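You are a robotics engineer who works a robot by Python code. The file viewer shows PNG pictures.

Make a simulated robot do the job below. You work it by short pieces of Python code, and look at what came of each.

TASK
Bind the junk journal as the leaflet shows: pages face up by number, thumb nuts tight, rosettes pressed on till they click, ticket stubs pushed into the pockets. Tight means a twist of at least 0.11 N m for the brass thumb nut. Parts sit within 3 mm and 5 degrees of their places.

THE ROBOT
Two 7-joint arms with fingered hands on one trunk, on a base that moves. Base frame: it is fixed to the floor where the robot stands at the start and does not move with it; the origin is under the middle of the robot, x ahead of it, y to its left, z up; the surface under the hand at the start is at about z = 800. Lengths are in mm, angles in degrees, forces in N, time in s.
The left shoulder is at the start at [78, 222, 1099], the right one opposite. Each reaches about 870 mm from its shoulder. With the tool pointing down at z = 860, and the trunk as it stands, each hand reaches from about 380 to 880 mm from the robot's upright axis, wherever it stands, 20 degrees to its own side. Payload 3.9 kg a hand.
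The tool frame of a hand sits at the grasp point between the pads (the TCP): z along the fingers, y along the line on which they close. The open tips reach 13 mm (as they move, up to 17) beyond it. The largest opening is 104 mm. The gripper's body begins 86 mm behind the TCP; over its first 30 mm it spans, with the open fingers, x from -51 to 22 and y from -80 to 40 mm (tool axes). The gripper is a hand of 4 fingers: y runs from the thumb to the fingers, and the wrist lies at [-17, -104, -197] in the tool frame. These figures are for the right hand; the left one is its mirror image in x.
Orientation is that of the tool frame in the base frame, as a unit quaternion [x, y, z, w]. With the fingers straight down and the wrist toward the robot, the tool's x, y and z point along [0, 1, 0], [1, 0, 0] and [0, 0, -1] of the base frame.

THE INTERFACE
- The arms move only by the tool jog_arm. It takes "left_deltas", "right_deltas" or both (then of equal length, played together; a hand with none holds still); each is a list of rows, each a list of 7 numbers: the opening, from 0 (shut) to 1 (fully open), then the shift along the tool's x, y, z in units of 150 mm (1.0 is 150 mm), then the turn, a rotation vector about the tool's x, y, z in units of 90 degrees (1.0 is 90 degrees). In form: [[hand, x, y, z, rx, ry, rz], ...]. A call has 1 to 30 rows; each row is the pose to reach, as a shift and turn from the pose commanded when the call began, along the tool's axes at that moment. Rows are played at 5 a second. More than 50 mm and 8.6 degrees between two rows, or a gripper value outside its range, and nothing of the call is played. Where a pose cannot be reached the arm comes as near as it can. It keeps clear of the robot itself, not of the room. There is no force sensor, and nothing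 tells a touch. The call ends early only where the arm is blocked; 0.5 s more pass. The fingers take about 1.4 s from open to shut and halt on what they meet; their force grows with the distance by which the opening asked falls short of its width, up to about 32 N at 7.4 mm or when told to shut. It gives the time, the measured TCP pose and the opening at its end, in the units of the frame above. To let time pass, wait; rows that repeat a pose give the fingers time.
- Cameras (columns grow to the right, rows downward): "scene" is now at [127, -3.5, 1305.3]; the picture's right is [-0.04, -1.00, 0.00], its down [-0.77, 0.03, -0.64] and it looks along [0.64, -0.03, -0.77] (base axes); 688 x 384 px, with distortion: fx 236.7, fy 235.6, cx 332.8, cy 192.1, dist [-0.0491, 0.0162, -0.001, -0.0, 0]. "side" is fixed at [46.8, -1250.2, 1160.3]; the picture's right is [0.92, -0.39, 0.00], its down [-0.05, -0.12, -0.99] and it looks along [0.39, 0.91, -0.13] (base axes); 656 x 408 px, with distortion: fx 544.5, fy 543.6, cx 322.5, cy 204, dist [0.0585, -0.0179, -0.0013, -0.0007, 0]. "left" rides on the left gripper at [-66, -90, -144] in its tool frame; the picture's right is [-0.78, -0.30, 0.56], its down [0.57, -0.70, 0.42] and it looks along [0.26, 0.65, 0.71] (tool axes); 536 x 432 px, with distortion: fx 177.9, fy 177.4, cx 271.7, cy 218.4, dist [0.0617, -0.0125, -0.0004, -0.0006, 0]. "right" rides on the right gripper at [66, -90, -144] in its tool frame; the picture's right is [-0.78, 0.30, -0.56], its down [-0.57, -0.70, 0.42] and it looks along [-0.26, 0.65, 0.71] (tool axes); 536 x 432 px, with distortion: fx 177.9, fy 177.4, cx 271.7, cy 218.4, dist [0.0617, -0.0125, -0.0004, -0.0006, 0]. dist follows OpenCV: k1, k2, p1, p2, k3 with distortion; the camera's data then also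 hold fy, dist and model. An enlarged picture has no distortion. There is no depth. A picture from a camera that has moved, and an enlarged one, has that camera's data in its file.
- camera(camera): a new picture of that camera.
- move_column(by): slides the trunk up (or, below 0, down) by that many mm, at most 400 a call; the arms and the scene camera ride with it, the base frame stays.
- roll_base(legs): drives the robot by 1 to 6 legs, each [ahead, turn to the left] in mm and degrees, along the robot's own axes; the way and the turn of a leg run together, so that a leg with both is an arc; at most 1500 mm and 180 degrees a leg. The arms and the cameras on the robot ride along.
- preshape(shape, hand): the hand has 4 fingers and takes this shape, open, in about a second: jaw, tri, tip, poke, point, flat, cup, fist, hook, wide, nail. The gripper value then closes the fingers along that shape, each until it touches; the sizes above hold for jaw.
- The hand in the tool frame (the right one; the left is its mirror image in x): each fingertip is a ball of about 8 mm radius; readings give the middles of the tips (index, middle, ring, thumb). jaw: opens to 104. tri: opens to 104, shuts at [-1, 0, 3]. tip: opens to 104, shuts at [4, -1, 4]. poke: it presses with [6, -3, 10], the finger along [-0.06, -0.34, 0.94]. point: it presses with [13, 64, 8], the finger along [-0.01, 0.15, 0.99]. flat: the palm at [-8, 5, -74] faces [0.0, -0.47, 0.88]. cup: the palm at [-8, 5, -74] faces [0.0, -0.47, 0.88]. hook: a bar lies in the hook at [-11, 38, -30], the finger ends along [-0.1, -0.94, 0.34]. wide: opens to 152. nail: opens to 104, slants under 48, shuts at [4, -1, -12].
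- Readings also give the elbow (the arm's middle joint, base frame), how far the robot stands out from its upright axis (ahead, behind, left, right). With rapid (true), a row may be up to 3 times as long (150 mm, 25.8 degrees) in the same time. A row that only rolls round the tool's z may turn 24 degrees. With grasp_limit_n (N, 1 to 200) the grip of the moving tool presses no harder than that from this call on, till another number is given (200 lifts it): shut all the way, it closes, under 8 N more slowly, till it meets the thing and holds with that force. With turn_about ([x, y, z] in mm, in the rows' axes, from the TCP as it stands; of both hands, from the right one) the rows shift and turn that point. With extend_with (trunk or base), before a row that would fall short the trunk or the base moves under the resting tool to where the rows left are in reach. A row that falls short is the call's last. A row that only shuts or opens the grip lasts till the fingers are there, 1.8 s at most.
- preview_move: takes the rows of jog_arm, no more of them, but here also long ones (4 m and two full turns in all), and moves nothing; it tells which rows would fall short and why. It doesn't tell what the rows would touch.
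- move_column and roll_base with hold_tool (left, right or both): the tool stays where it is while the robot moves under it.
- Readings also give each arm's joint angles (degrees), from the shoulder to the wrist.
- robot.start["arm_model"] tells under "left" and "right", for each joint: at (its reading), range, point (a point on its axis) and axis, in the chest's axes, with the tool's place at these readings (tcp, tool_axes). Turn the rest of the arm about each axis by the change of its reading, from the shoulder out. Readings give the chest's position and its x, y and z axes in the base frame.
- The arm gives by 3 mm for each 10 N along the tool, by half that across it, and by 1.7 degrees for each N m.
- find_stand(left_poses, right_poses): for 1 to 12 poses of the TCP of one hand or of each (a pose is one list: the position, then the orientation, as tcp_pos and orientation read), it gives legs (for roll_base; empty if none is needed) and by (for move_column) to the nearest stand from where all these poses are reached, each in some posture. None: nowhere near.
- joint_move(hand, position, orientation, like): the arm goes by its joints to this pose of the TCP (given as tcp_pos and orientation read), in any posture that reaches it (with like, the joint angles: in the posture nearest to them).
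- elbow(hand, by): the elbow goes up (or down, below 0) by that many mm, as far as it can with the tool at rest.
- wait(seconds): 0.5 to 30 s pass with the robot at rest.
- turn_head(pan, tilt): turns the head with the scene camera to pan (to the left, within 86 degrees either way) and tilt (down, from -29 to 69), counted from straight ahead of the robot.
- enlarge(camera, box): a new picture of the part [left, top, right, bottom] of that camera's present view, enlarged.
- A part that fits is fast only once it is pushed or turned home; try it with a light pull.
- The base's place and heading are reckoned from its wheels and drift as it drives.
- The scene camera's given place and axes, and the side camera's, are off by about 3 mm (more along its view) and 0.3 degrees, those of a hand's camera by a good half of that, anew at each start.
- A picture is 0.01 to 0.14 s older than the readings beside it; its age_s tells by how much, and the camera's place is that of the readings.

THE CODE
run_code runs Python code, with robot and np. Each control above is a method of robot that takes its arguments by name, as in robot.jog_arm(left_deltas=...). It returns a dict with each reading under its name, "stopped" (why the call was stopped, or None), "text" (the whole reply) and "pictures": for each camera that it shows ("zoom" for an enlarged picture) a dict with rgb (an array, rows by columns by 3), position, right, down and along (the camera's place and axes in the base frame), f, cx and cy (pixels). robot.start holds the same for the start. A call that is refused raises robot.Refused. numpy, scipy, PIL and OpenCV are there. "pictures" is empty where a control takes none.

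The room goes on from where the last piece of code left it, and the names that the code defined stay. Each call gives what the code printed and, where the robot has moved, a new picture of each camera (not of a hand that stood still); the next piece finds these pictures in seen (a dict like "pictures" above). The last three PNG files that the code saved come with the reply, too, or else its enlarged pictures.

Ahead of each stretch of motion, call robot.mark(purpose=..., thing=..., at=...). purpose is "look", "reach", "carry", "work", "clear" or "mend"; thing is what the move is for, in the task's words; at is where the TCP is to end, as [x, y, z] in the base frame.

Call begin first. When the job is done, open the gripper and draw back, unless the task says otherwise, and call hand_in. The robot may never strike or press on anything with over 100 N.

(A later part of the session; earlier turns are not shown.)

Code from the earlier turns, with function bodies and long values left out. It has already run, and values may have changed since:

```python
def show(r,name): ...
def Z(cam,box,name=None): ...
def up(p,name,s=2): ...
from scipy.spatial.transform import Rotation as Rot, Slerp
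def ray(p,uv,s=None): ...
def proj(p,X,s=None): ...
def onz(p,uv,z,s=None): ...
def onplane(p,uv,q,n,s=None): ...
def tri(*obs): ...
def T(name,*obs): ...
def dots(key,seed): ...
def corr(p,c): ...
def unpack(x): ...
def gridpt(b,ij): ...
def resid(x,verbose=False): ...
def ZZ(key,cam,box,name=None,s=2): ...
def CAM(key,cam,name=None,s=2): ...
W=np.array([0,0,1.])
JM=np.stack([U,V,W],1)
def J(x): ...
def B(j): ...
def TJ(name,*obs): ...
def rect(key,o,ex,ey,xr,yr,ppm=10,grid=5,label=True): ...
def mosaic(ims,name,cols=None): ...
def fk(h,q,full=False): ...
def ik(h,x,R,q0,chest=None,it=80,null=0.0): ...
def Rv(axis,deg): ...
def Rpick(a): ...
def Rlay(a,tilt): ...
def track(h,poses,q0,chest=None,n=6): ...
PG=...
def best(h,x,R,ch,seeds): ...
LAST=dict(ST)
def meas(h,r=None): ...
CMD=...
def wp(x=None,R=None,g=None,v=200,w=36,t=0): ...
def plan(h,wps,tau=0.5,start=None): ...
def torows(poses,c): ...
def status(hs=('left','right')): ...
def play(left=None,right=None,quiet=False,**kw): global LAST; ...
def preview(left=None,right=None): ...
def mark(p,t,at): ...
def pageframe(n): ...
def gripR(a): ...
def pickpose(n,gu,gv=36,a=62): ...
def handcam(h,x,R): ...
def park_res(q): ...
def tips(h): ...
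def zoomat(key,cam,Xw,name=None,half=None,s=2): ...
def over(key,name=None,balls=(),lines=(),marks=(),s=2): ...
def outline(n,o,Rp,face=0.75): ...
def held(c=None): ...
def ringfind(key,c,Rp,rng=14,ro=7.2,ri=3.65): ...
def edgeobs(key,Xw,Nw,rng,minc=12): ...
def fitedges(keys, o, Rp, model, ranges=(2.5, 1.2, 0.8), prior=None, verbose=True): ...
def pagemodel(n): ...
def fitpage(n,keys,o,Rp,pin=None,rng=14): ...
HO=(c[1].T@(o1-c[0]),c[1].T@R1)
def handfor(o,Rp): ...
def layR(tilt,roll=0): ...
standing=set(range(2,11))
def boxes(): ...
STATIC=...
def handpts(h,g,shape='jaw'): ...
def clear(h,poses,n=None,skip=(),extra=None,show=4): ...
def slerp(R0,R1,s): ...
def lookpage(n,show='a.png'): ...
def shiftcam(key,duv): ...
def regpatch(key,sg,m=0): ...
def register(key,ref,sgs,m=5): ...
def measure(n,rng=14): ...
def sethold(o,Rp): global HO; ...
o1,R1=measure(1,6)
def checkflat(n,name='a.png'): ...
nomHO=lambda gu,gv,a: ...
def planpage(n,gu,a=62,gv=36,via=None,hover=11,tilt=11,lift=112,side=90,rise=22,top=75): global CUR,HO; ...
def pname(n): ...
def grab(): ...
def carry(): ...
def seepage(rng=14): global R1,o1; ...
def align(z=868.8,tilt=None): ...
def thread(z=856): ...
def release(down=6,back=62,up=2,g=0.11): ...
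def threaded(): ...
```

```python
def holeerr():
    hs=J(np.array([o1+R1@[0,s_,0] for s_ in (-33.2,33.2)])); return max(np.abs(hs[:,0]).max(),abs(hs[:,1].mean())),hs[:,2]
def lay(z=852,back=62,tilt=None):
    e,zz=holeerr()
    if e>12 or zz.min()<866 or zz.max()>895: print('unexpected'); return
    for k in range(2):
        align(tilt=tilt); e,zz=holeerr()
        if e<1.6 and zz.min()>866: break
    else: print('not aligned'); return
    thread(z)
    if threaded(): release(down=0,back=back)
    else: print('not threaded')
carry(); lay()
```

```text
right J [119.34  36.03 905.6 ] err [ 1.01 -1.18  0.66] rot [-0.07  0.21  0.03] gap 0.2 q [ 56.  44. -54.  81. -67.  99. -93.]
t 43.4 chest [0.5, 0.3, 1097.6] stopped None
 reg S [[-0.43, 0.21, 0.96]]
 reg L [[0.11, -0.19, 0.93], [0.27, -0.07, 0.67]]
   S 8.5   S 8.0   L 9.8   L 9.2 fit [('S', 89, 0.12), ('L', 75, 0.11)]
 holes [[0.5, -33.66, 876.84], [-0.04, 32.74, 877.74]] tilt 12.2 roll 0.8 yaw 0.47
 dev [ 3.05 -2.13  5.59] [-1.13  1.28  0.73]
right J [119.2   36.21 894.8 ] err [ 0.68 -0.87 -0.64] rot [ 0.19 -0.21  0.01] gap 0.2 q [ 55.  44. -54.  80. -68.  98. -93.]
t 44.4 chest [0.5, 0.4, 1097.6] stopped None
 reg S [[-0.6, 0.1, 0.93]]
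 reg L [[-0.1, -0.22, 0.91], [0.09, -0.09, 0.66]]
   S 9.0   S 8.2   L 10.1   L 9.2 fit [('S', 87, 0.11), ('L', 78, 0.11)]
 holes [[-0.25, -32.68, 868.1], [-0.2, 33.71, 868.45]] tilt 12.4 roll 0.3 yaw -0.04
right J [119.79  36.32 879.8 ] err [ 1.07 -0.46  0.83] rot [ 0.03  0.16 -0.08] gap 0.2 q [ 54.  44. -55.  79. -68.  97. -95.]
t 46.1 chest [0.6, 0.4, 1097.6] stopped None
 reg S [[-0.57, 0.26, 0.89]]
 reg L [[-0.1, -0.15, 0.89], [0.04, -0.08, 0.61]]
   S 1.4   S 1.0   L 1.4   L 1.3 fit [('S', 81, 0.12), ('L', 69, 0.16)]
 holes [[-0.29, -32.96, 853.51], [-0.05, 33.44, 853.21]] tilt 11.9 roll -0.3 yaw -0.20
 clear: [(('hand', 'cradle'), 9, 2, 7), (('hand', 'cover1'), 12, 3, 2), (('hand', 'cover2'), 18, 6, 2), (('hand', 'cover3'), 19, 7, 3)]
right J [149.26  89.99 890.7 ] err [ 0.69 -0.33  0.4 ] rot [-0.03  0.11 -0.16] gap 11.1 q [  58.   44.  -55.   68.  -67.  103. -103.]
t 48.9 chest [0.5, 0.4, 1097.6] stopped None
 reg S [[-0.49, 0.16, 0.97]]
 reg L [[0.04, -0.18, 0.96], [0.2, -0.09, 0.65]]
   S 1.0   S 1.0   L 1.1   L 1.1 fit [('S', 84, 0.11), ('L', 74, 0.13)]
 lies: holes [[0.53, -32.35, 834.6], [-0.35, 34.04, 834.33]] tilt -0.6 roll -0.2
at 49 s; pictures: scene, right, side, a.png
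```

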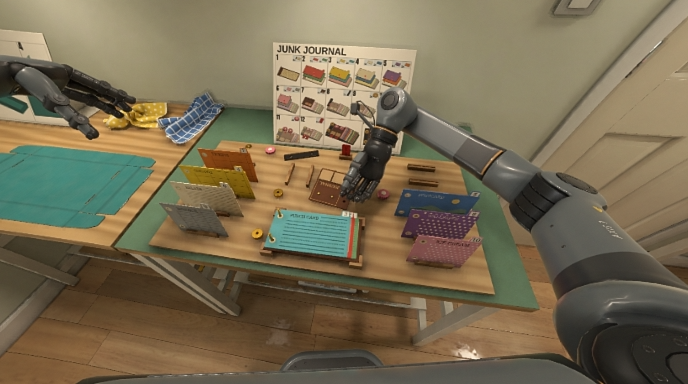

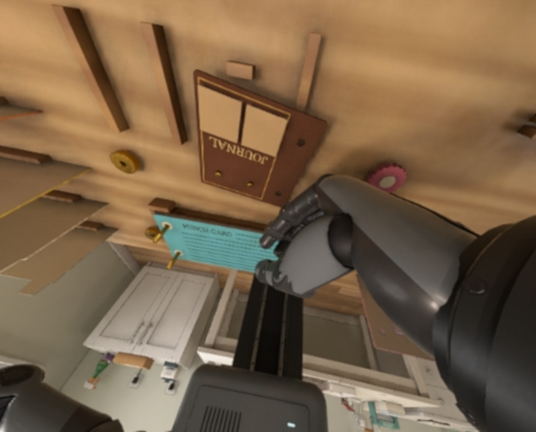

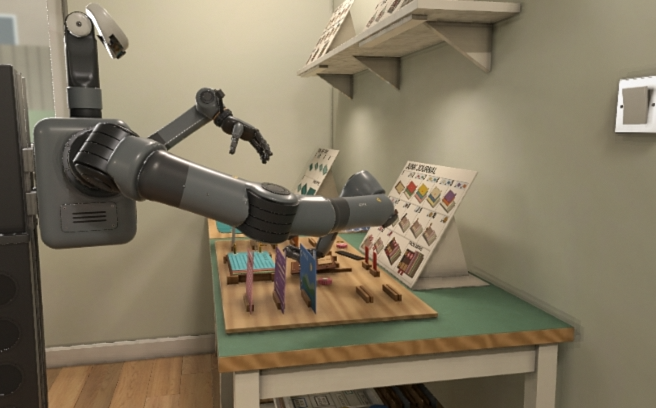

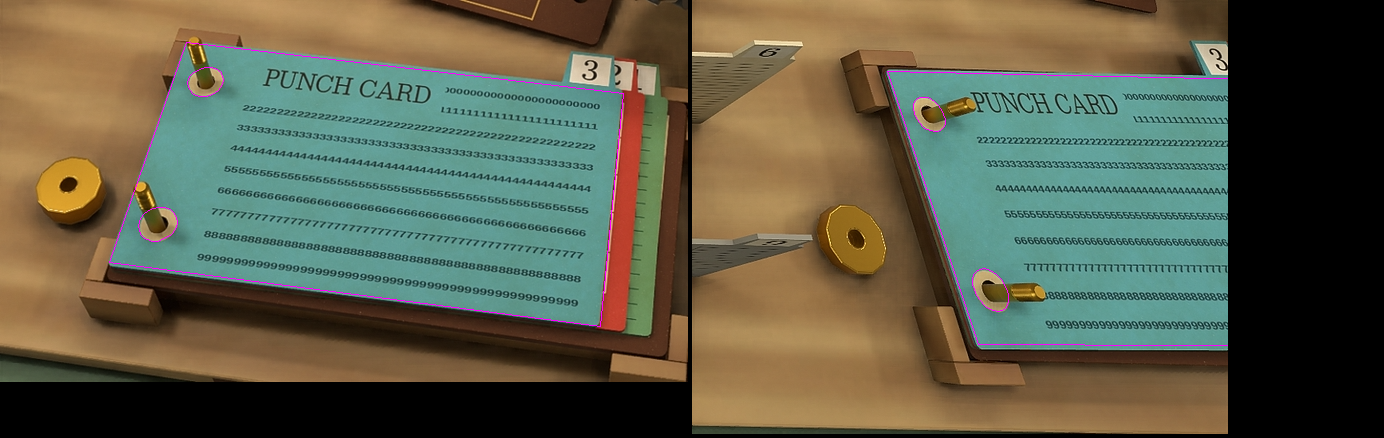

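```python
DEV=Rot.from_rotvec([3.4,-2,5.8],degrees=True).as_matrix(); DT=np.array([-1.5,0.4,0.5])
def stackbox():
    for k in [k for k in STATIC if k.startswith('st_')]: del STATIC[k]
    for n in set(range(1,11))-standing:
        L=PG[n]['L']-13.2; STATIC['st_%d'%n]=([-13,-51,831],[L,54,831.2+1.5*n]); STATIC['st_t%d'%n]=([L-23,50,829+1.5*n],[L,69,831.2+1.5*n])
stackbox()
if planpage(4,115,hover=14,tilt=12.5): grab()
```

```text
clear: [(('hand', 'p7'), 13, 17, 7), (('hand', 'tab7'), 15, 16, 7), (('hand', 'tab6'), 16, 17, 17), (('hand', 'p6'), 19, 17, 16)]
 clear: [(('page', 'tab6'), 12, 7, 1), (('page', 'p6'), 24, 8, 0), (('hand', 'p7'), 27, 0, 11), (('hand', 'tab7'), 29, 0, 12)]
19 22 every row is in reach
right J [-134.27   91.59  900.8 ] err [ 2.13 -0.46  0.5 ] rot [-0.01 -0.07  0.02] gap 0.0 q [  88.   18.  -72.   83. -133.   70.  -70.]
t 54.1 chest [0.6, 0.5, 1097.6] stopped None
[[6.9, 5.0, 4.1], [-11.3, 6.1, 3.2], [-29.7, 6.0, 0.9], [-1.1, -7.1, 2.8]]
at 54 s; pictures: scene, right, side, g.png
```

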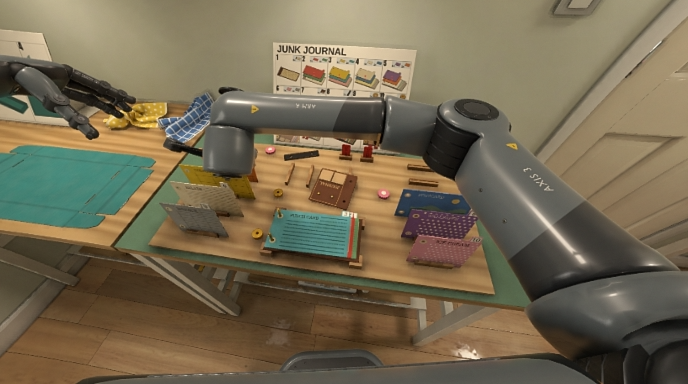

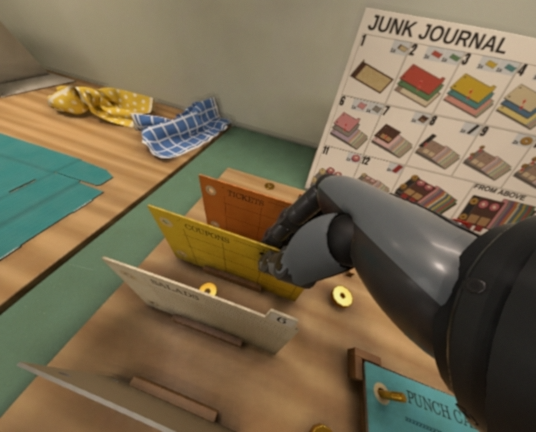

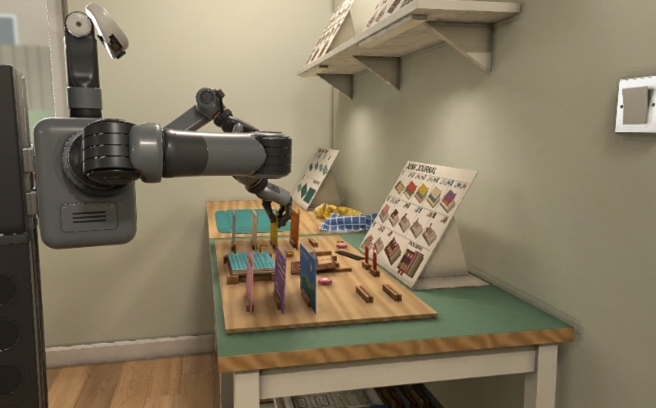

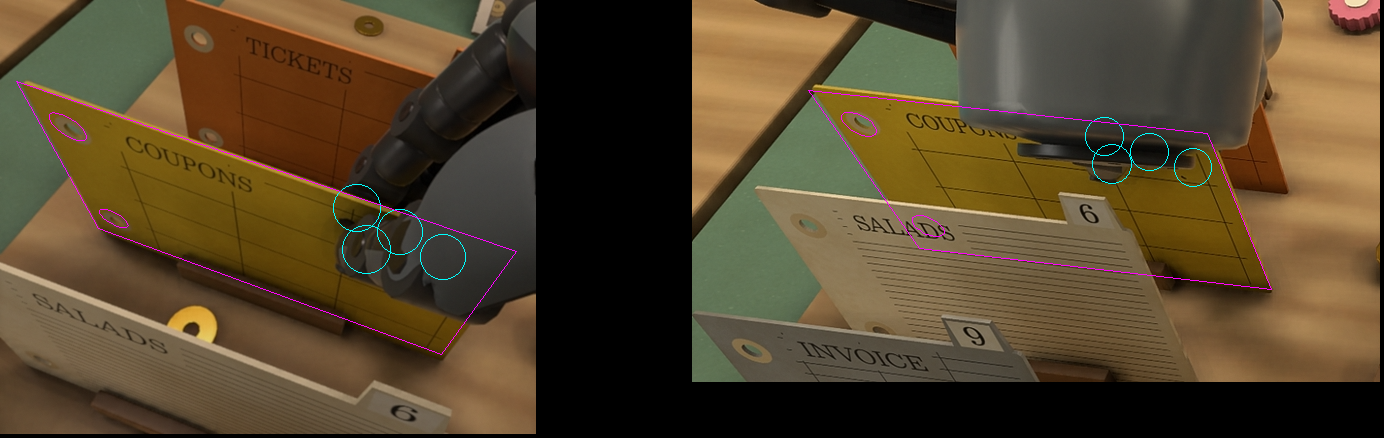

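```python
carry(); lay(853)
```

```text
right J [113.59  36.26 904.1 ] err [ 2.44 -0.88 -0.14] rot [-0.06 -0.23  0.15] gap 0.0 q [ 56.  42. -52.  80. -69. 100. -91.]
t 59.0 chest [0.5, 0.3, 1097.4] stopped None
 reg S [[-0.56, 0.21, 0.97]]
 reg L [[-0.11, -0.23, 0.93], [0.04, -0.11, 0.65]]
   S 7.0   S 6.9   L 7.5   L 7.5 fit [('S', 94, 0.12), ('L', 73, 0.12)]
 holes [[1.01, -33.42, 882.79], [1.09, 32.95, 880.91]] tilt 12.0 roll -1.6 yaw -0.07
 dev [ 5.06 -2.2   6.13] [-2.56 -0.19 -0.52]
right J [110.18  36.52 893.8 ] err [ 0.33 -0.32  0.6 ] rot [-0.32  0.05  0.03] gap 0.0 q [ 55.  42. -53.  80. -70.  99. -92.]
t 60.1 chest [0.5, 0.4, 1097.4] stopped None
 reg S [[-0.6, 0.2, 0.94]]
 reg L [[0.04, -0.14, 0.88], [0.22, -0.01, 0.66]]
   S 7.2   S 6.8   L 7.8   L 7.6 fit [('S', 93, 0.12), ('L', 73, 0.13)]
 holes [[-0.41, -33.41, 869.4], [-0.33, 32.99, 869.16]] tilt 12.4 roll -0.2 yaw -0.07
right J [111.35  35.73 877.4 ] err [ 1.18 -1.38  0.34] rot [-0.    0.13  0.04] gap 0.0 q [ 54.  42. -54.  79. -72.  98. -93.]
t 62.0 chest [0.5, 0.4, 1097.4] stopped None
 reg S [[-0.65, 0.17, 0.9]]
 reg L [[-0.05, -0.22, 0.9], [0.08, -0.15, 0.59]]
   S 0.9   S 0.9   L 0.9   L 0.9 fit [('S', 88, 0.14), ('L', 73, 0.16)]
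 holes [[-0.24, -32.72, 852.58], [-0.29, 33.68, 852.99]] tilt 12.5 roll 0.4 yaw 0.04
 clear: [(('hand', 'st_t3'), 5, 2, 7), (('hand', 'st_3'), 7, 2, 1), (('hand', 'st_t2'), 8, 2, 12), (('hand', 'st_2'), 8, 2, 1)]
right J [141.34  88.79 891.5 ] err [ 1.8  -1.55  0.27] rot [-0.07  0.08  0.1 ] gap 11.9 q [  58.   42.  -53.   68.  -71.  103. -101.]
t 64.7 chest [0.5, 0.3, 1097.4] stopped None
 reg S [[-0.55, 0.22, 0.97]]
 reg L [[-0.05, -0.15, 0.95], [0.12, -0.09, 0.59]]
   S 0.7   S 0.8   L 0.8   L 0.8 fit [('S', 88, 0.11), ('L', 71, 0.11)]
 lies: holes [[0.78, -32.36, 836.1], [-0.2, 34.04, 835.88]] tilt -0.8 roll -0.2
at 65 s; pictures: scene, right, side, a.png
```

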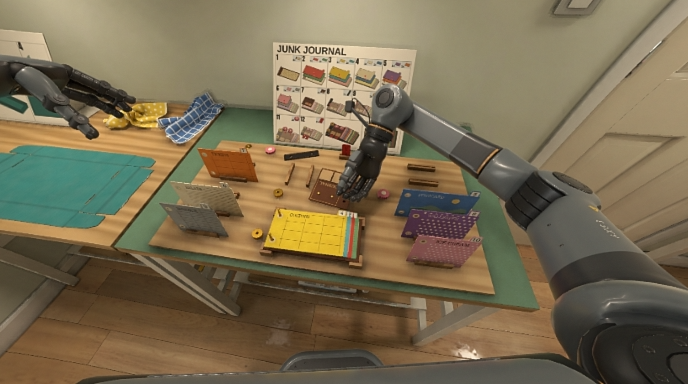

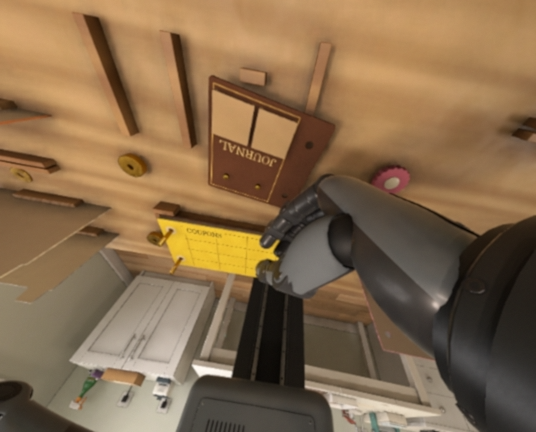

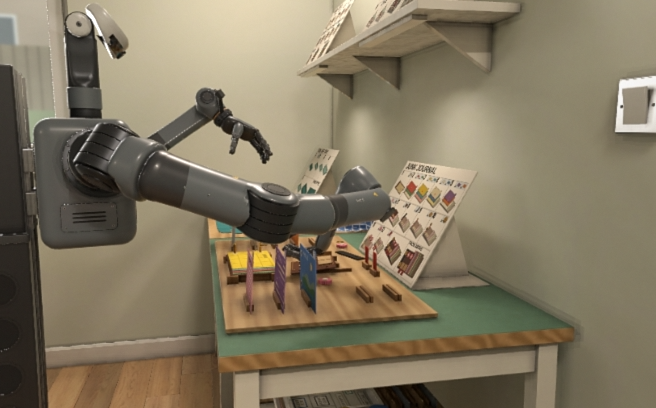

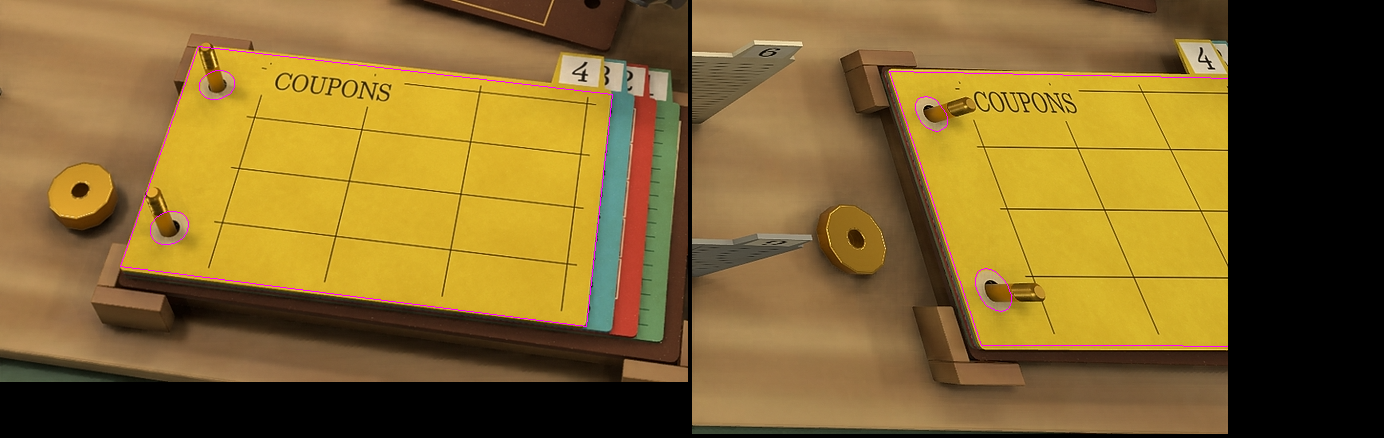

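```python
DEV=Rot.from_rotvec([3.8,-2,5.8],degrees=True).as_matrix(); DT=np.array([-1.8,0.2,0.3])
stackbox()
if planpage(5,113,hover=13,tilt=13,side=50,top=70): grab()
```

```text
clear: [(('hand', 'tab8'), 16, 17, 17), (('hand', 'p8'), 19, 17, 16), (('hand', 'cover2'), 28, 0, 2), (('hand', 'cover3'), 29, 0, 2)]
 clear: [(('page', 'tab8'), 24, 5, 13), (('hand', 'st_t4'), 31, 19, 7), (('hand', 'st_t3'), 33, 19, 7), (('hand', 'tab8'), 33, 0, 15)]
19 22 every row is in reach
right J [403.07  91.48 900.1 ] err [ 0.47 -0.77 -0.2 ] rot [-0.21 -0.01  0.24] gap 0.1 q [  68.  128.  -96.  130.  -62.   16. -165.]
t 70.2 chest [0.3, -1.4, 1096.1] stopped None
[[7.0, 3.1, 4.3], [-11.0, 4.4, 4.1], [-30.4, 5.1, 0.9], [0.2, -9.7, 2.2]]
at 70 s; pictures: scene, right, side, g.png
```

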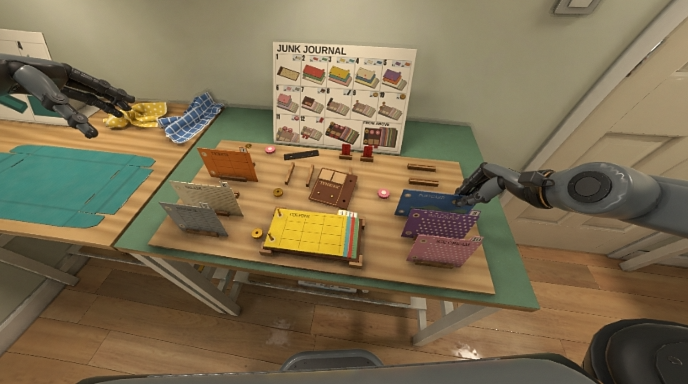

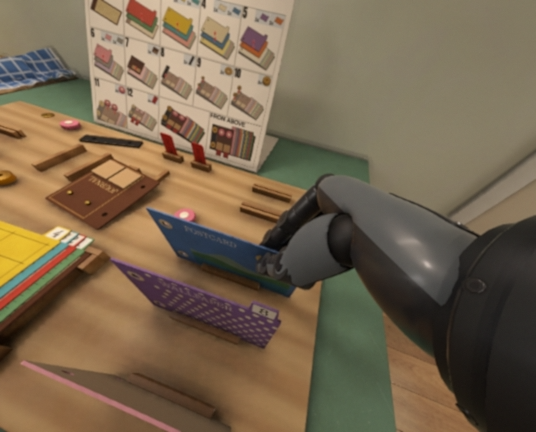

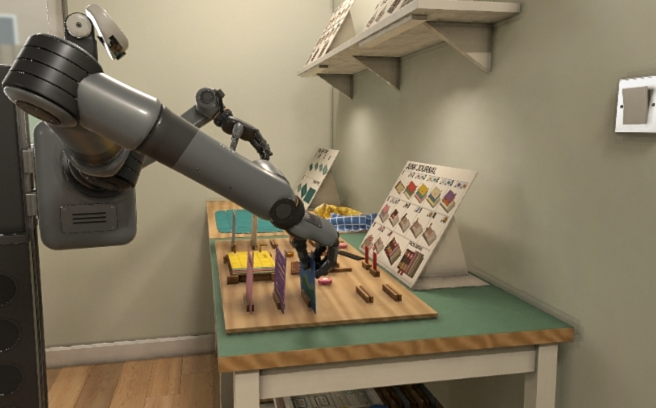

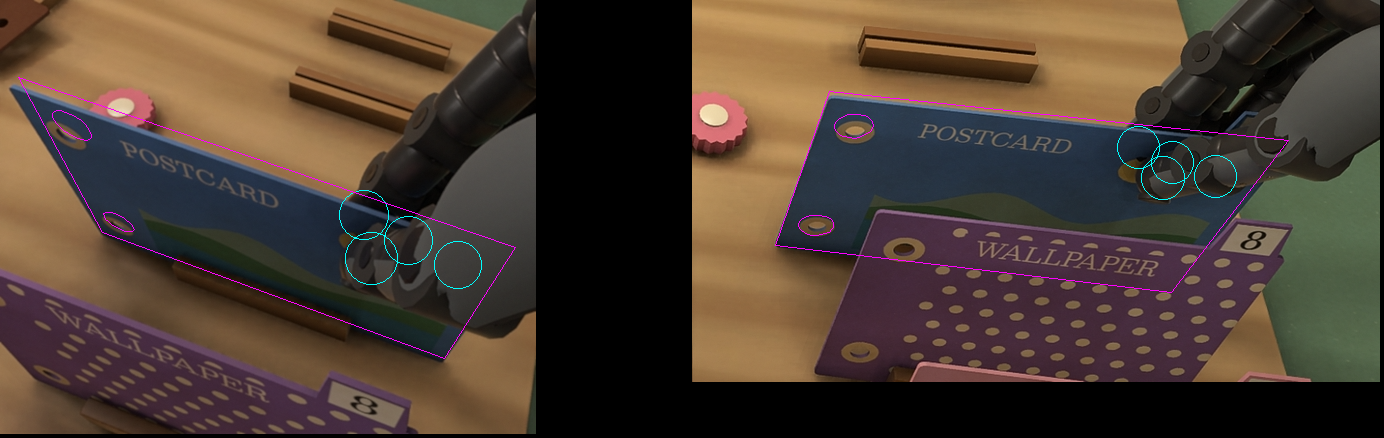

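```python
carry(); lay(854)
```

```text
right J [109.72  35.72 903.  ] err [ 1.07 -1.4  -0.5 ] rot [ 0.28  0.36 -0.  ] gap 0.1 q [ 71.  50. -77.  82. -52.  87. -98.]
t 75.0 chest [0.5, 0.6, 1098.4] stopped None
 reg S [[-0.66, 0.2, 0.95]]
 reg L [[0.03, -0.22, 0.9], [0.18, -0.12, 0.6]]
   S 8.3   S 8.0   L 11.3   L 9.6 fit [('S', 96, 0.14), ('L', 75, 0.12)]
 holes [[-1.66, -32.1, 879.97], [-1.58, 34.24, 882.88]] tilt 11.7 roll 2.5 yaw -0.07
 dev [ 2.25 -1.4   3.54] [-1.18 -2.49  0.43]
right J [110.78  35.52 890.8 ] err [ 1.02 -1.6  -0.88] rot [ 0.11 -0.01  0.19] gap 0.1 q [ 70.  48. -78.  79. -51.  89. -98.]
t 76.1 chest [0.5, 0.6, 1098.4] stopped None
 reg S [[-0.56, 0.16, 0.92]]
 reg L [[-0.02, -0.33, 0.87], [0.16, -0.22, 0.6]]
   S 8.2   S 7.8   L 11.5   L 9.7 fit [('S', 94, 0.12), ('L', 72, 0.12)]
 holes [[-0.06, -33.3, 868.51], [0.01, 33.1, 868.11]] tilt 13.5 roll -0.3 yaw -0.06
right J [109.7   36.94 876.3 ] err [-0.05 -0.25 -1.3 ] rot [-0.11 -0.02  0.04] gap 0.1 q [ 70.  48. -79.  78. -52.  88. -99.]
t 78.0 chest [0.5, 0.5, 1098.4] stopped None
 reg S [[-0.6, 0.18, 0.87]]
 reg L [[-0.05, -0.17, 0.83], [0.09, -0.13, 0.58]]
   S 1.5   S 1.2   L 2.0   L 1.7 fit [('S', 89, 0.13), ('L', 73, 0.14)]
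 holes [[0.34, -33.89, 854.31], [0.27, 32.51, 854.01]] tilt 13.6 roll -0.3 yaw 0.06
 clear: [(('hand', 'st_t4'), 2, 2, 7), (('hand', 'st_t3'), 4, 2, 7), (('hand', 'st_4'), 5, 2, 1), (('hand', 'st_3'), 6, 2, 1)]
right J [140.14  90.8  890.7 ] err [ 1.29 -0.3   1.59] rot [-0.11 -0.02  0.04] gap 11.6 q [  72.   47.  -80.   66.  -50.   95. -107.]
t 80.9 chest [0.0, -0.4, 1097.3] stopped None
 reg S [[-0.58, 0.18, 0.97]]
 reg L [[-0.03, -0.14, 0.93], [0.14, -0.03, 0.62]]
   S 1.0   S 1.0   L 1.2   L 1.2 fit [('S', 90, 0.1), ('L', 73, 0.11)]
 lies: holes [[0.56, -32.31, 837.49], [-0.38, 34.08, 837.38]] tilt -0.7 roll -0.1
at 81 s; pictures: scene, right, side, a.png
```

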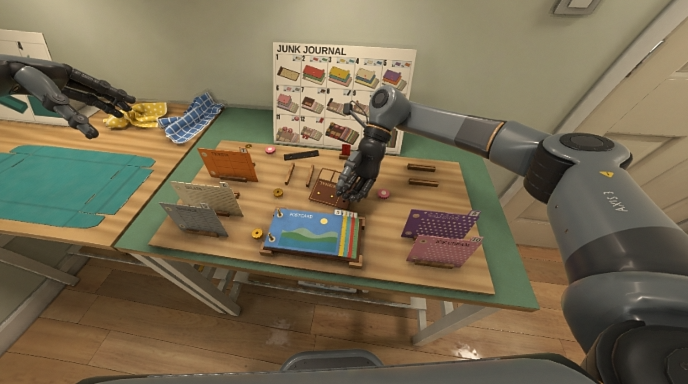

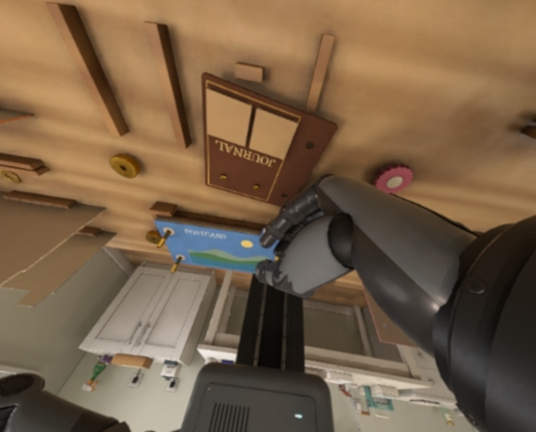

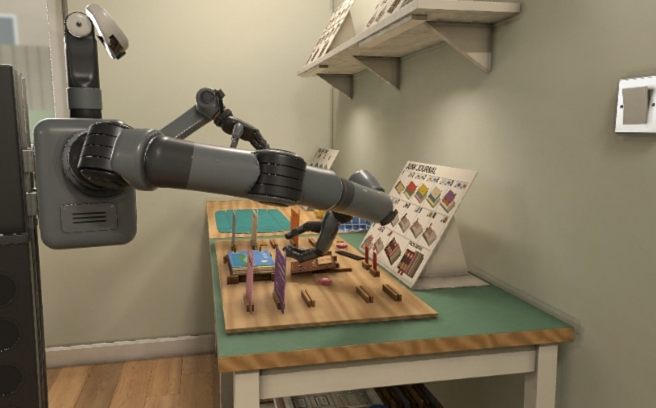

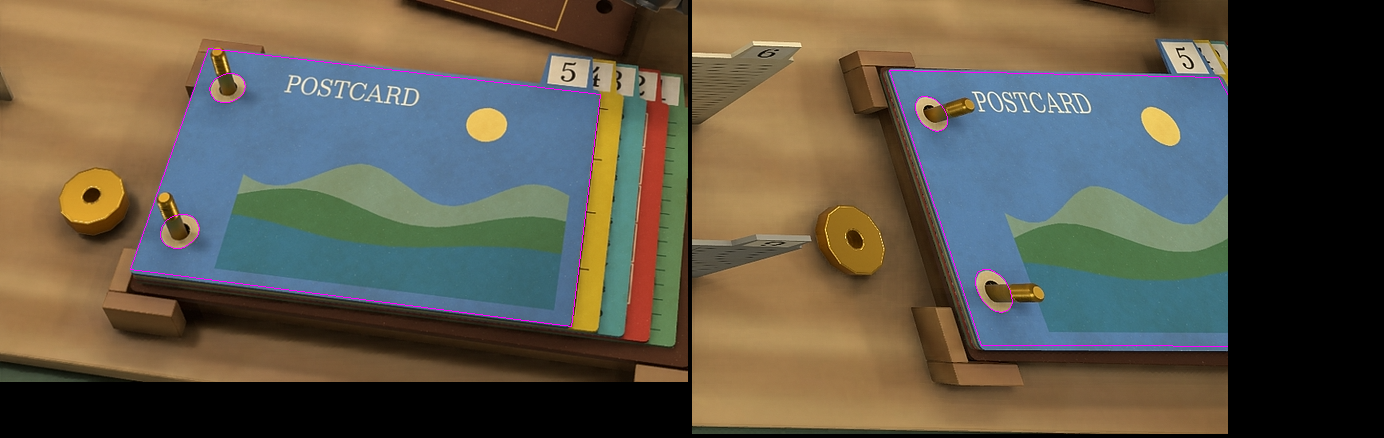

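```python
A,r_=handpts('right',0.11); x,R=meas('right'); Xw=x+A@R.T
zoomat('D','side',Xw[:19]); over('D','a.png',balls=list(zip(Xw[:19],r_[:19])))
zoomat('S','scene',Xw[:19]); over('S','b.png',balls=list(zip(Xw[:19],r_[:19])))
print(LAST['right_fingertips'])
```

```text
[[7.5, 14.2, 3.4], [-11.3, 13.9, 4.2], [-31.0, 14.0, -0.8], [0.0, -15.2, 2.6]]
at 81 s; pictures: a.png, b.png
```

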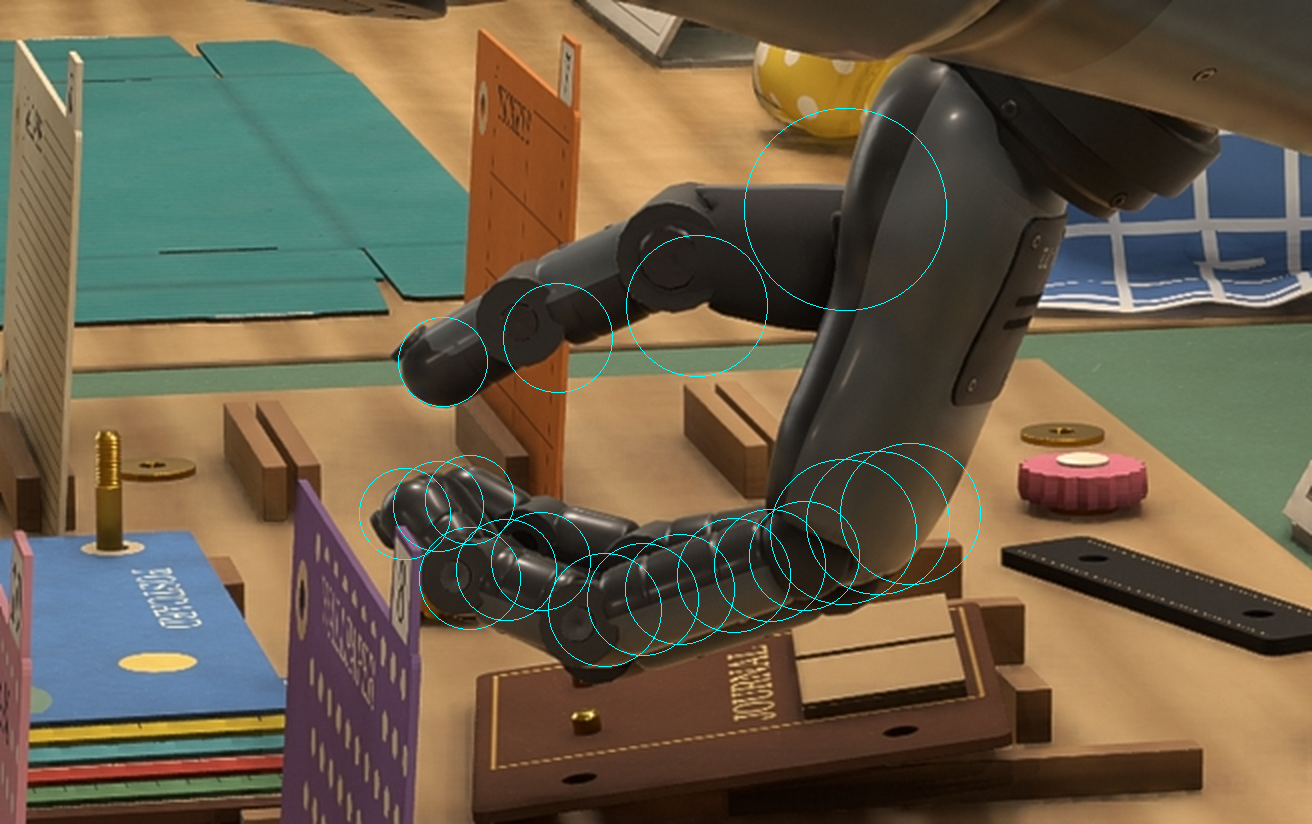

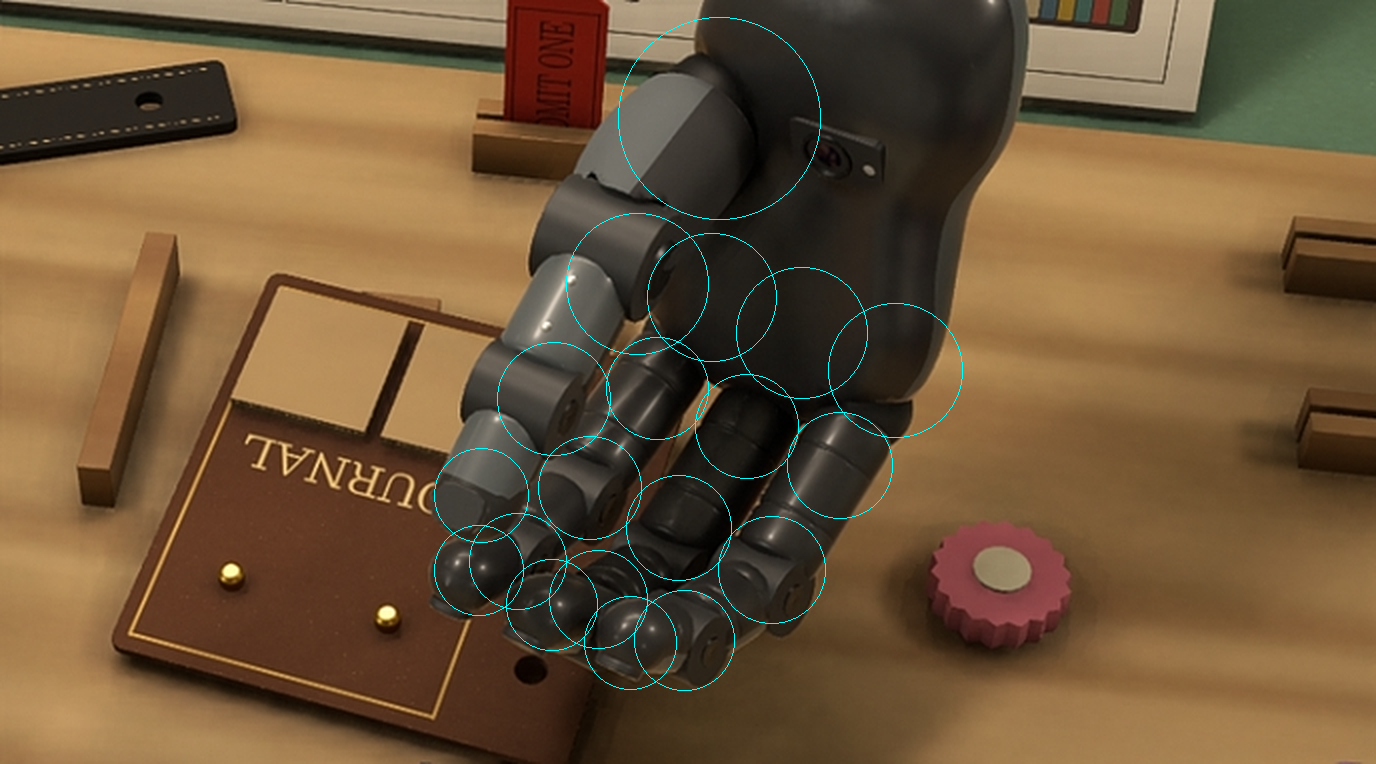

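```python
def handpts(h,g,shape='jaw'):
    y=52*g; pts=[]
    for x_,xt,yp,zp in ((12,7,30,-35),(-11,-11,38,-30),(-33,-30,35,-33)):
        pts+=[([xt,8+y,3],8.5),([(x_+xt)/2,22+y*.85,-8],9),([x_,yp+y*.55,zp],9.5),([x_,30+y*.25,-60],11),([x_,26,-85],14)]
    pts+=[([0,-9-y,3],9),([3,-16-y*.9,-16],11),([5,-27-y*.65,-50],14),([3,-30-y*.3,-85],18),([-15,0,-100],30),([-15,-30,-118],35),([-17,-50,-130],45),([-17,-75,-165],48),([-17,-104,-197],50),([-17,-135,-200],45),([66,-95,-150],25)]
    A=np.array([p for p,_ in pts],float); r_=np.array([r for _,r in pts],float)
    if h=='left': A[:,0]*=-1
    return A,r_
def thread(z=856,t2=None):
    sethold(o1,R1); t=np.degrees(np.arcsin(R1[2,0])); z0=min(J(o1)[2],867.8); t2=t2 or t
    x1,Rh=handfor(B([0,0,z0]),layR(t)); xm,_=handfor(B([0,0,862]),layR(t)); x2,R2=handfor(B([0,0,z]),layR(t2)); mark('carry',pname(CUR['n']),x2)
    p=plan('right',[wp(x1,Rh,v=15,t=0.3),wp(xm,v=20),wp(x2,R2,v=20,w=8)],tau=0.2); assert clear('right',p,skip=('posts',),show=2)>-1
    play(None,p); seepage(6)
def release(down=0,back=62,up=2,g=0.10):
    n=CUR['n']; c=CMD['right']; x3=c[0]+[0,0,2.5]; x4=x3-c[1][:,2]*back+[0,0,up]
    p2=plan('right',[wp(x3,g=g,t=0.4),wp(x4,v=70)],tau=0.3)
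    assert clear('right',p2,skip=('posts',),show=2)>-1
    mark('clear',pname(n),x4); play(None,p2); checkflat(n)
def lay(z=852,t2=None,back=62,tilt=None):
    e,zz=holeerr()
    if e>12 or zz.min()<866 or zz.max()>895: print('unexpected'); return
    for k in range(2):
        align(tilt=tilt); e,zz=holeerr()
        if e<1.6 and zz.min()>866: break
    else: print('not aligned'); return
    thread(z,t2)
    if threaded(): release(back=back)
    else: print('not threaded')
DEV=Rot.from_rotvec([3.6,-1.8,5.4],degrees=True).as_matrix(); DT=np.array([-1.7,-0.3,0.3])
stackbox()
if planpage(6,105,hover=12,tilt=14): grab(); carry()
```

```text
clear: [(('hand', 'tab9'), 16, 17, 17), (('hand', 'p9'), 21, 17, 16), (('hand', 'cover1'), 23, 0, 7), (('hand', 'cover2'), 24, 0, 7)]
 clear: [(('page', 'tab9'), 13, 8, 0), (('hand', 'st_t5'), 23, 18, 7), (('hand', 'st_5'), 24, 18, 7), (('hand', 'st_t4'), 25, 18, 7)]
19 21 every row is in reach
right J [-136.11   38.3   899.7 ] err [ 0.39  0.64 -0.42] rot [ 0.03 -0.21  0.09] gap 0.0 q [ 106.   18.  -88.   87. -116.   62.  -56.]
t 86.3 chest [0.4, -0.5, 1095.1] stopped None
[[6.9, 4.5, 3.2], [-11.2, 4.4, 2.8], [-30.0, 5.0, 0.7], [0.0, -7.5, 1.7]]
right J [102.48  37.4  902.6 ] err [1.87 0.27 0.64] rot [-0.01  0.02  0.15] gap 0.0 q [ 71.  48. -76.  80. -53.  89. -96.]
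t 90.9 chest [-0.6, -0.1, 1100.4] stopped None
 reg S [[-0.62, 0.16, 0.93]]
 reg L [[-0.04, -0.23, 0.87], [0.15, -0.12, 0.61]]
   S 3.4   S 2.8   L 3.3   L 2.8 fit [('S', 97, 0.11), ('L', 82, 0.14)]
 holes [[0.56, -34.48, 875.51], [0.74, 31.91, 874.17]] tilt 15.9 roll -1.2 yaw -0.15
at 91 s; pictures: scene, right, side, g.png, a.png
```

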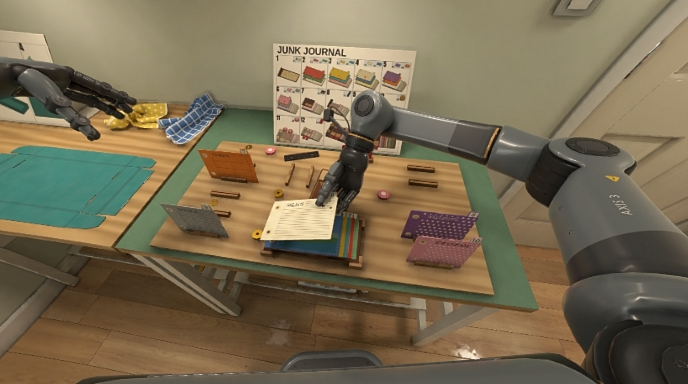

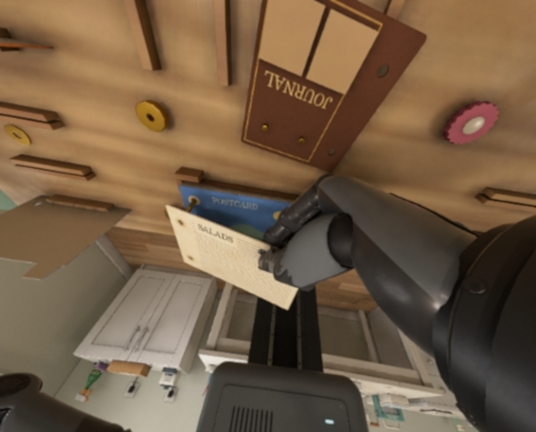

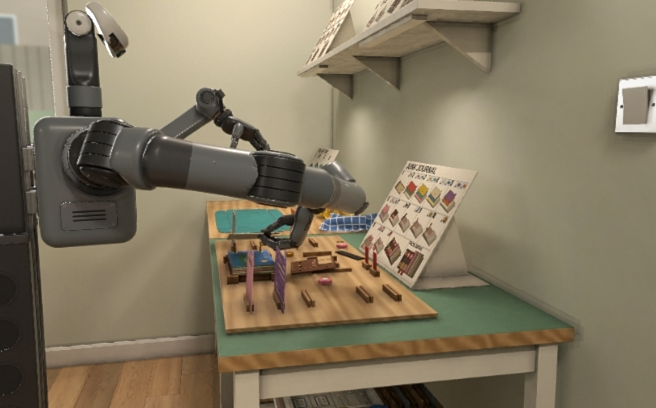

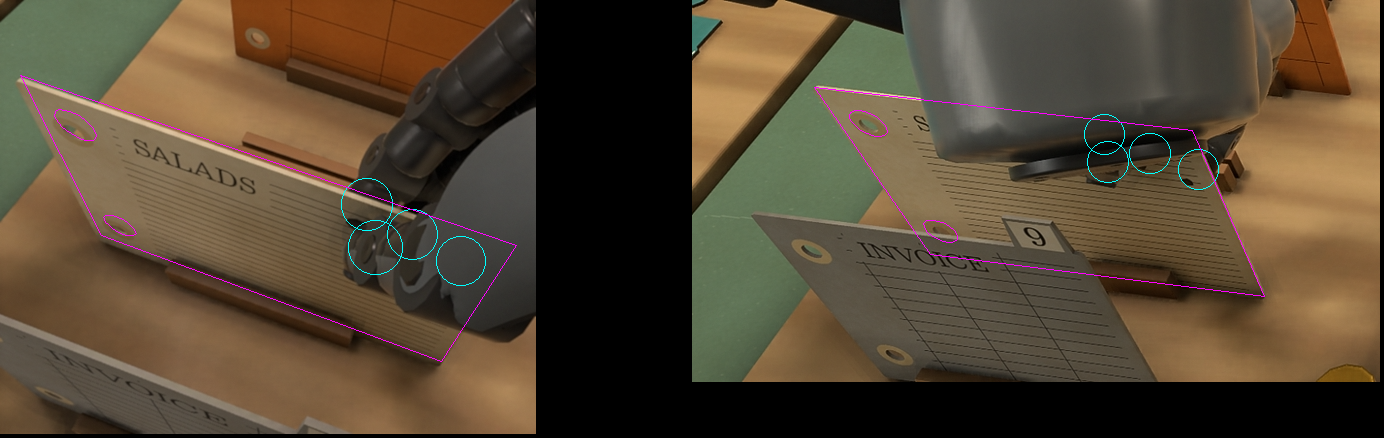

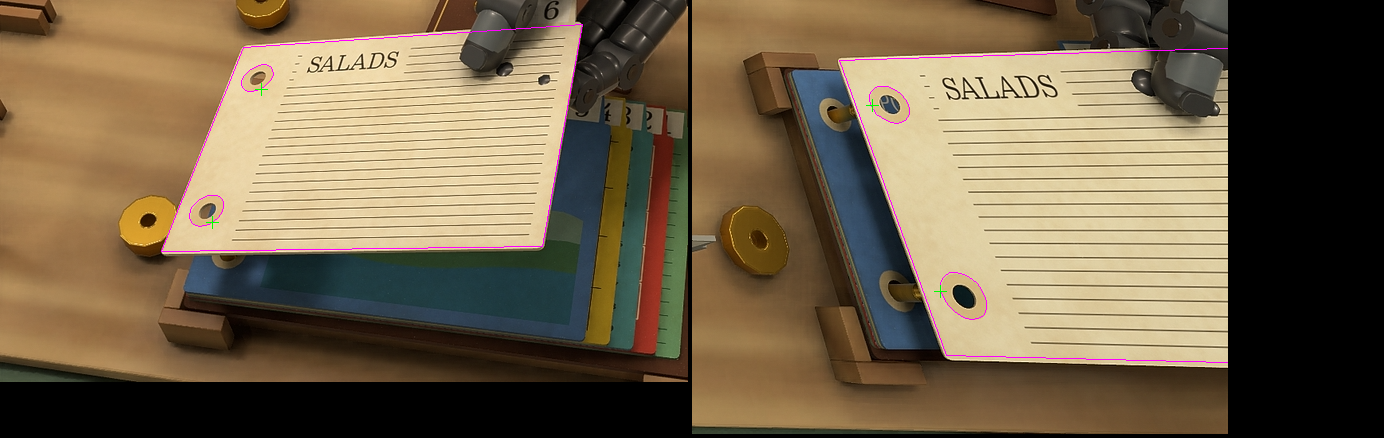

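```python
lay(856,t2=15.5,tilt=14)
```

```text
dev [ 3.71 -2.01  7.59] [-2.11 -0.84  1.14]
right J [101.34  36.97 893.3 ] err [ 0.62 -1.15 -0.12] rot [-0.18 -0.14 -0.02] gap 0.0 q [ 69.  48. -76.  80. -54.  87. -98.]
t 92.0 chest [-0.7, -0.2, 1100.4] stopped None
 reg S [[-0.55, 0.18, 0.91]]
 reg L [[0.03, -0.27, 0.84], [0.22, -0.15, 0.62]]
   S 3.4   S 2.8   L 3.6   L 2.9 fit [('S', 98, 0.12), ('L', 85, 0.15)]
 holes [[-0.34, -33.3, 868.95], [-0.21, 33.1, 868.75]] tilt 14.1 roll -0.2 yaw -0.11
 clear: [(('hand', 'st_t5'), 5, 5, 7), (('hand', 'st_5'), 8, 5, 7)]
right J [101.82  37.68 883.5 ] err [ 1.53 -0.67  0.36] rot [-0.15 -0.   -0.06] gap 0.0 q [ 69.  47. -76.  79. -55.  87. -98.]
t 93.6 chest [-0.6, -0.2, 1100.4] stopped None
 reg S [[-0.57, 0.31, 0.85]]
 reg L [[0.15, -0.19, 0.88], [0.33, -0.09, 0.57]]
   S 1.6   S 1.5   L 1.8   L 1.7 fit [('S', 92, 0.11), ('L', 81, 0.17)]
 holes [[0.36, -32.85, 856.51], [0.59, 33.55, 856.49]] tilt 15.3 roll -0.0 yaw -0.20
 clear: [(('hand', 'st_t5'), 5, 1, 7), (('hand', 'st_t4'), 8, 2, 7)]
right J [130.69  90.73 899.6 ] err [ 1.47 -1.1  -0.2 ] rot [-0.25  0.13 -0.06] gap 11.3 q [  71.   47.  -76.   68.  -54.   95. -105.]
t 96.5 chest [-0.6, -0.1, 1100.4] stopped None
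 reg S [[-0.62, 0.1, 0.91]]
 reg L [[0.06, -0.23, 0.93], [0.25, -0.03, 0.54]]
   S 1.0   S 0.7   L 1.0   L 0.5 fit [('S', 39, 0.14), ('L', 39, 0.17)]
 lies: holes [[-6.53, -44.58, 838.74], [-12.27, 20.93, 829.58]] tilt 2.4 roll -7.9
at 97 s; pictures: scene, right, side, a.png
```

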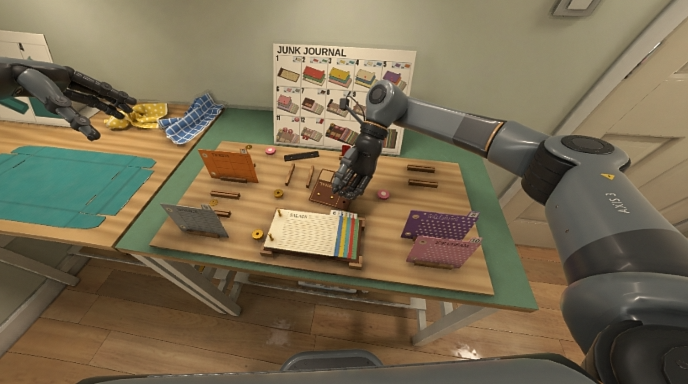

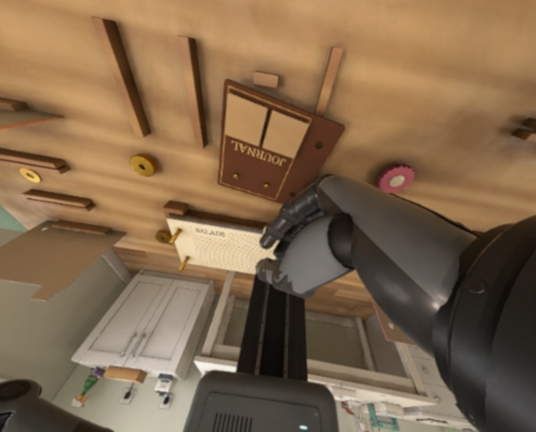

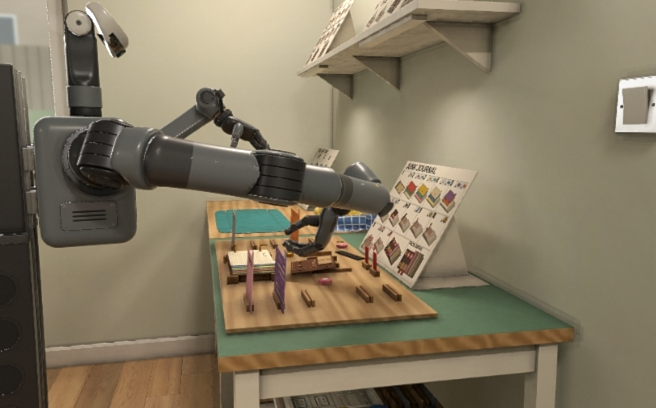

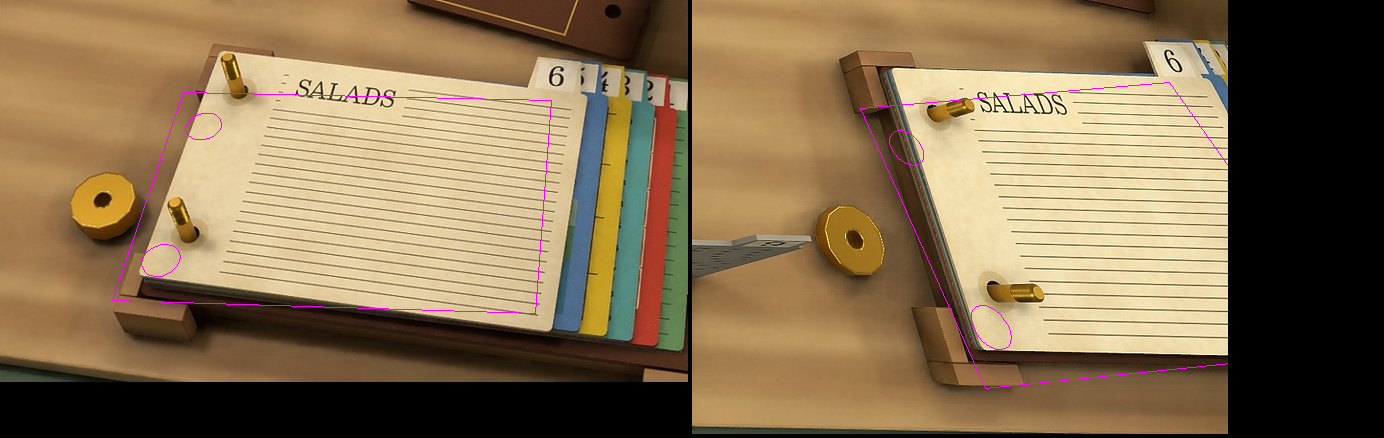

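```python
def checkflat(n,name='a.png',new=True):
    o=B([0.1,0.8,830.1+1.5*n]); R0=Rv(W,0.7)@JM; ol=outline(n,o,R0)
    if new:
        zoomat('S','scene',np.vstack([ol[0],B([[-25,-68,831]])])); zoomat('L','left',np.vstack([ol[1],ol[2],B([[-25,-68,831],[-25,68,831],[60,0,831]])]))
        register('S','refS',[-1]); register('L','refL',[-1,1])
    o,Rp=fitedges(['S','L'],o,R0,pagemodel(n),ranges=(1.8,1.2,0.8)); Mj=JM.T@Rp
    print(' lies: holes',J(np.array([o+Rp@[0,s_,0] for s_ in (-33.2,33.2)])).round(2).tolist(),'tilt %.1f roll %.1f'%(np.degrees(np.arcsin(Mj[2,0])),np.degrees(np.arcsin(Mj[2,1]))))
    ol=outline(n,o,Rp); mosaic([over(k,lines=ol,s=1) for k in ('S','L')],name,2); return J(o)[2]
z=checkflat(6,'b.png',new=False)
stackbox()
if abs(z-839.1)<1 and planpage(7,96,hover=12,tilt=14.5,lift=90,rise=20): grab(); carry()
```

```text
fit [('S', 91, 0.12), ('L', 76, 0.12)]
 lies: holes [[0.33, -32.34, 839.0], [0.38, 34.06, 838.71]] tilt -0.8 roll -0.3
 clear: [(('hand', 'cover2'), 35, 0, 7), (('hand', 'cover1'), 35, 0, 7), (('hand', 'cover3'), 38, 0, 3), (('hand', 'st_t4'), 41, 0, 11)]
 clear: [(('hand', 'st_t6'), 21, 18, 7), (('hand', 'st_6'), 22, 18, 7), (('hand', 'st_t5'), 23, 18, 7), (('hand', 'st_5'), 23, 18, 7)]
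19 21 every row is in reach
right J [-139.3   158.54  900.8 ] err [1.   0.77 0.68] rot [-0.1   0.19  0.02] gap 0.0 q [  99.   18.  -86.   67. -112.   53.  -78.]
t 102.1 chest [0.7, 1.0, 1092.7] stopped None
[[7.3, 2.8, 2.8], [-11.2, 3.4, 3.2], [-29.9, 3.4, 0.3], [0.0, -8.7, 2.1]]
right J [ 92.15  36.04 899.6 ] err [ 0.48 -1.09 -0.99] rot [-0.1  -0.15 -0.04] gap 0.0 q [ 71.  46. -74.  78. -54.  90. -94.]
t 106.6 chest [0.1, 0.9, 1096.1] stopped None
 reg S [[-0.49, 0.15, 0.91]]
 reg L [[-0.06, -0.22, 0.88], [0.18, -0.05, 0.56]]
   S 8.0   S 7.9   L 9.3   L 9.5 fit [('S', 95, 0.11), ('L', 72, 0.12)]
 holes [[-0.69, -34.4, 878.16], [-0.55, 31.99, 877.3]] tilt 15.1 roll -0.7 yaw -0.12
at 107 s; pictures: scene, right, side, b.png, g.png, a.png
```

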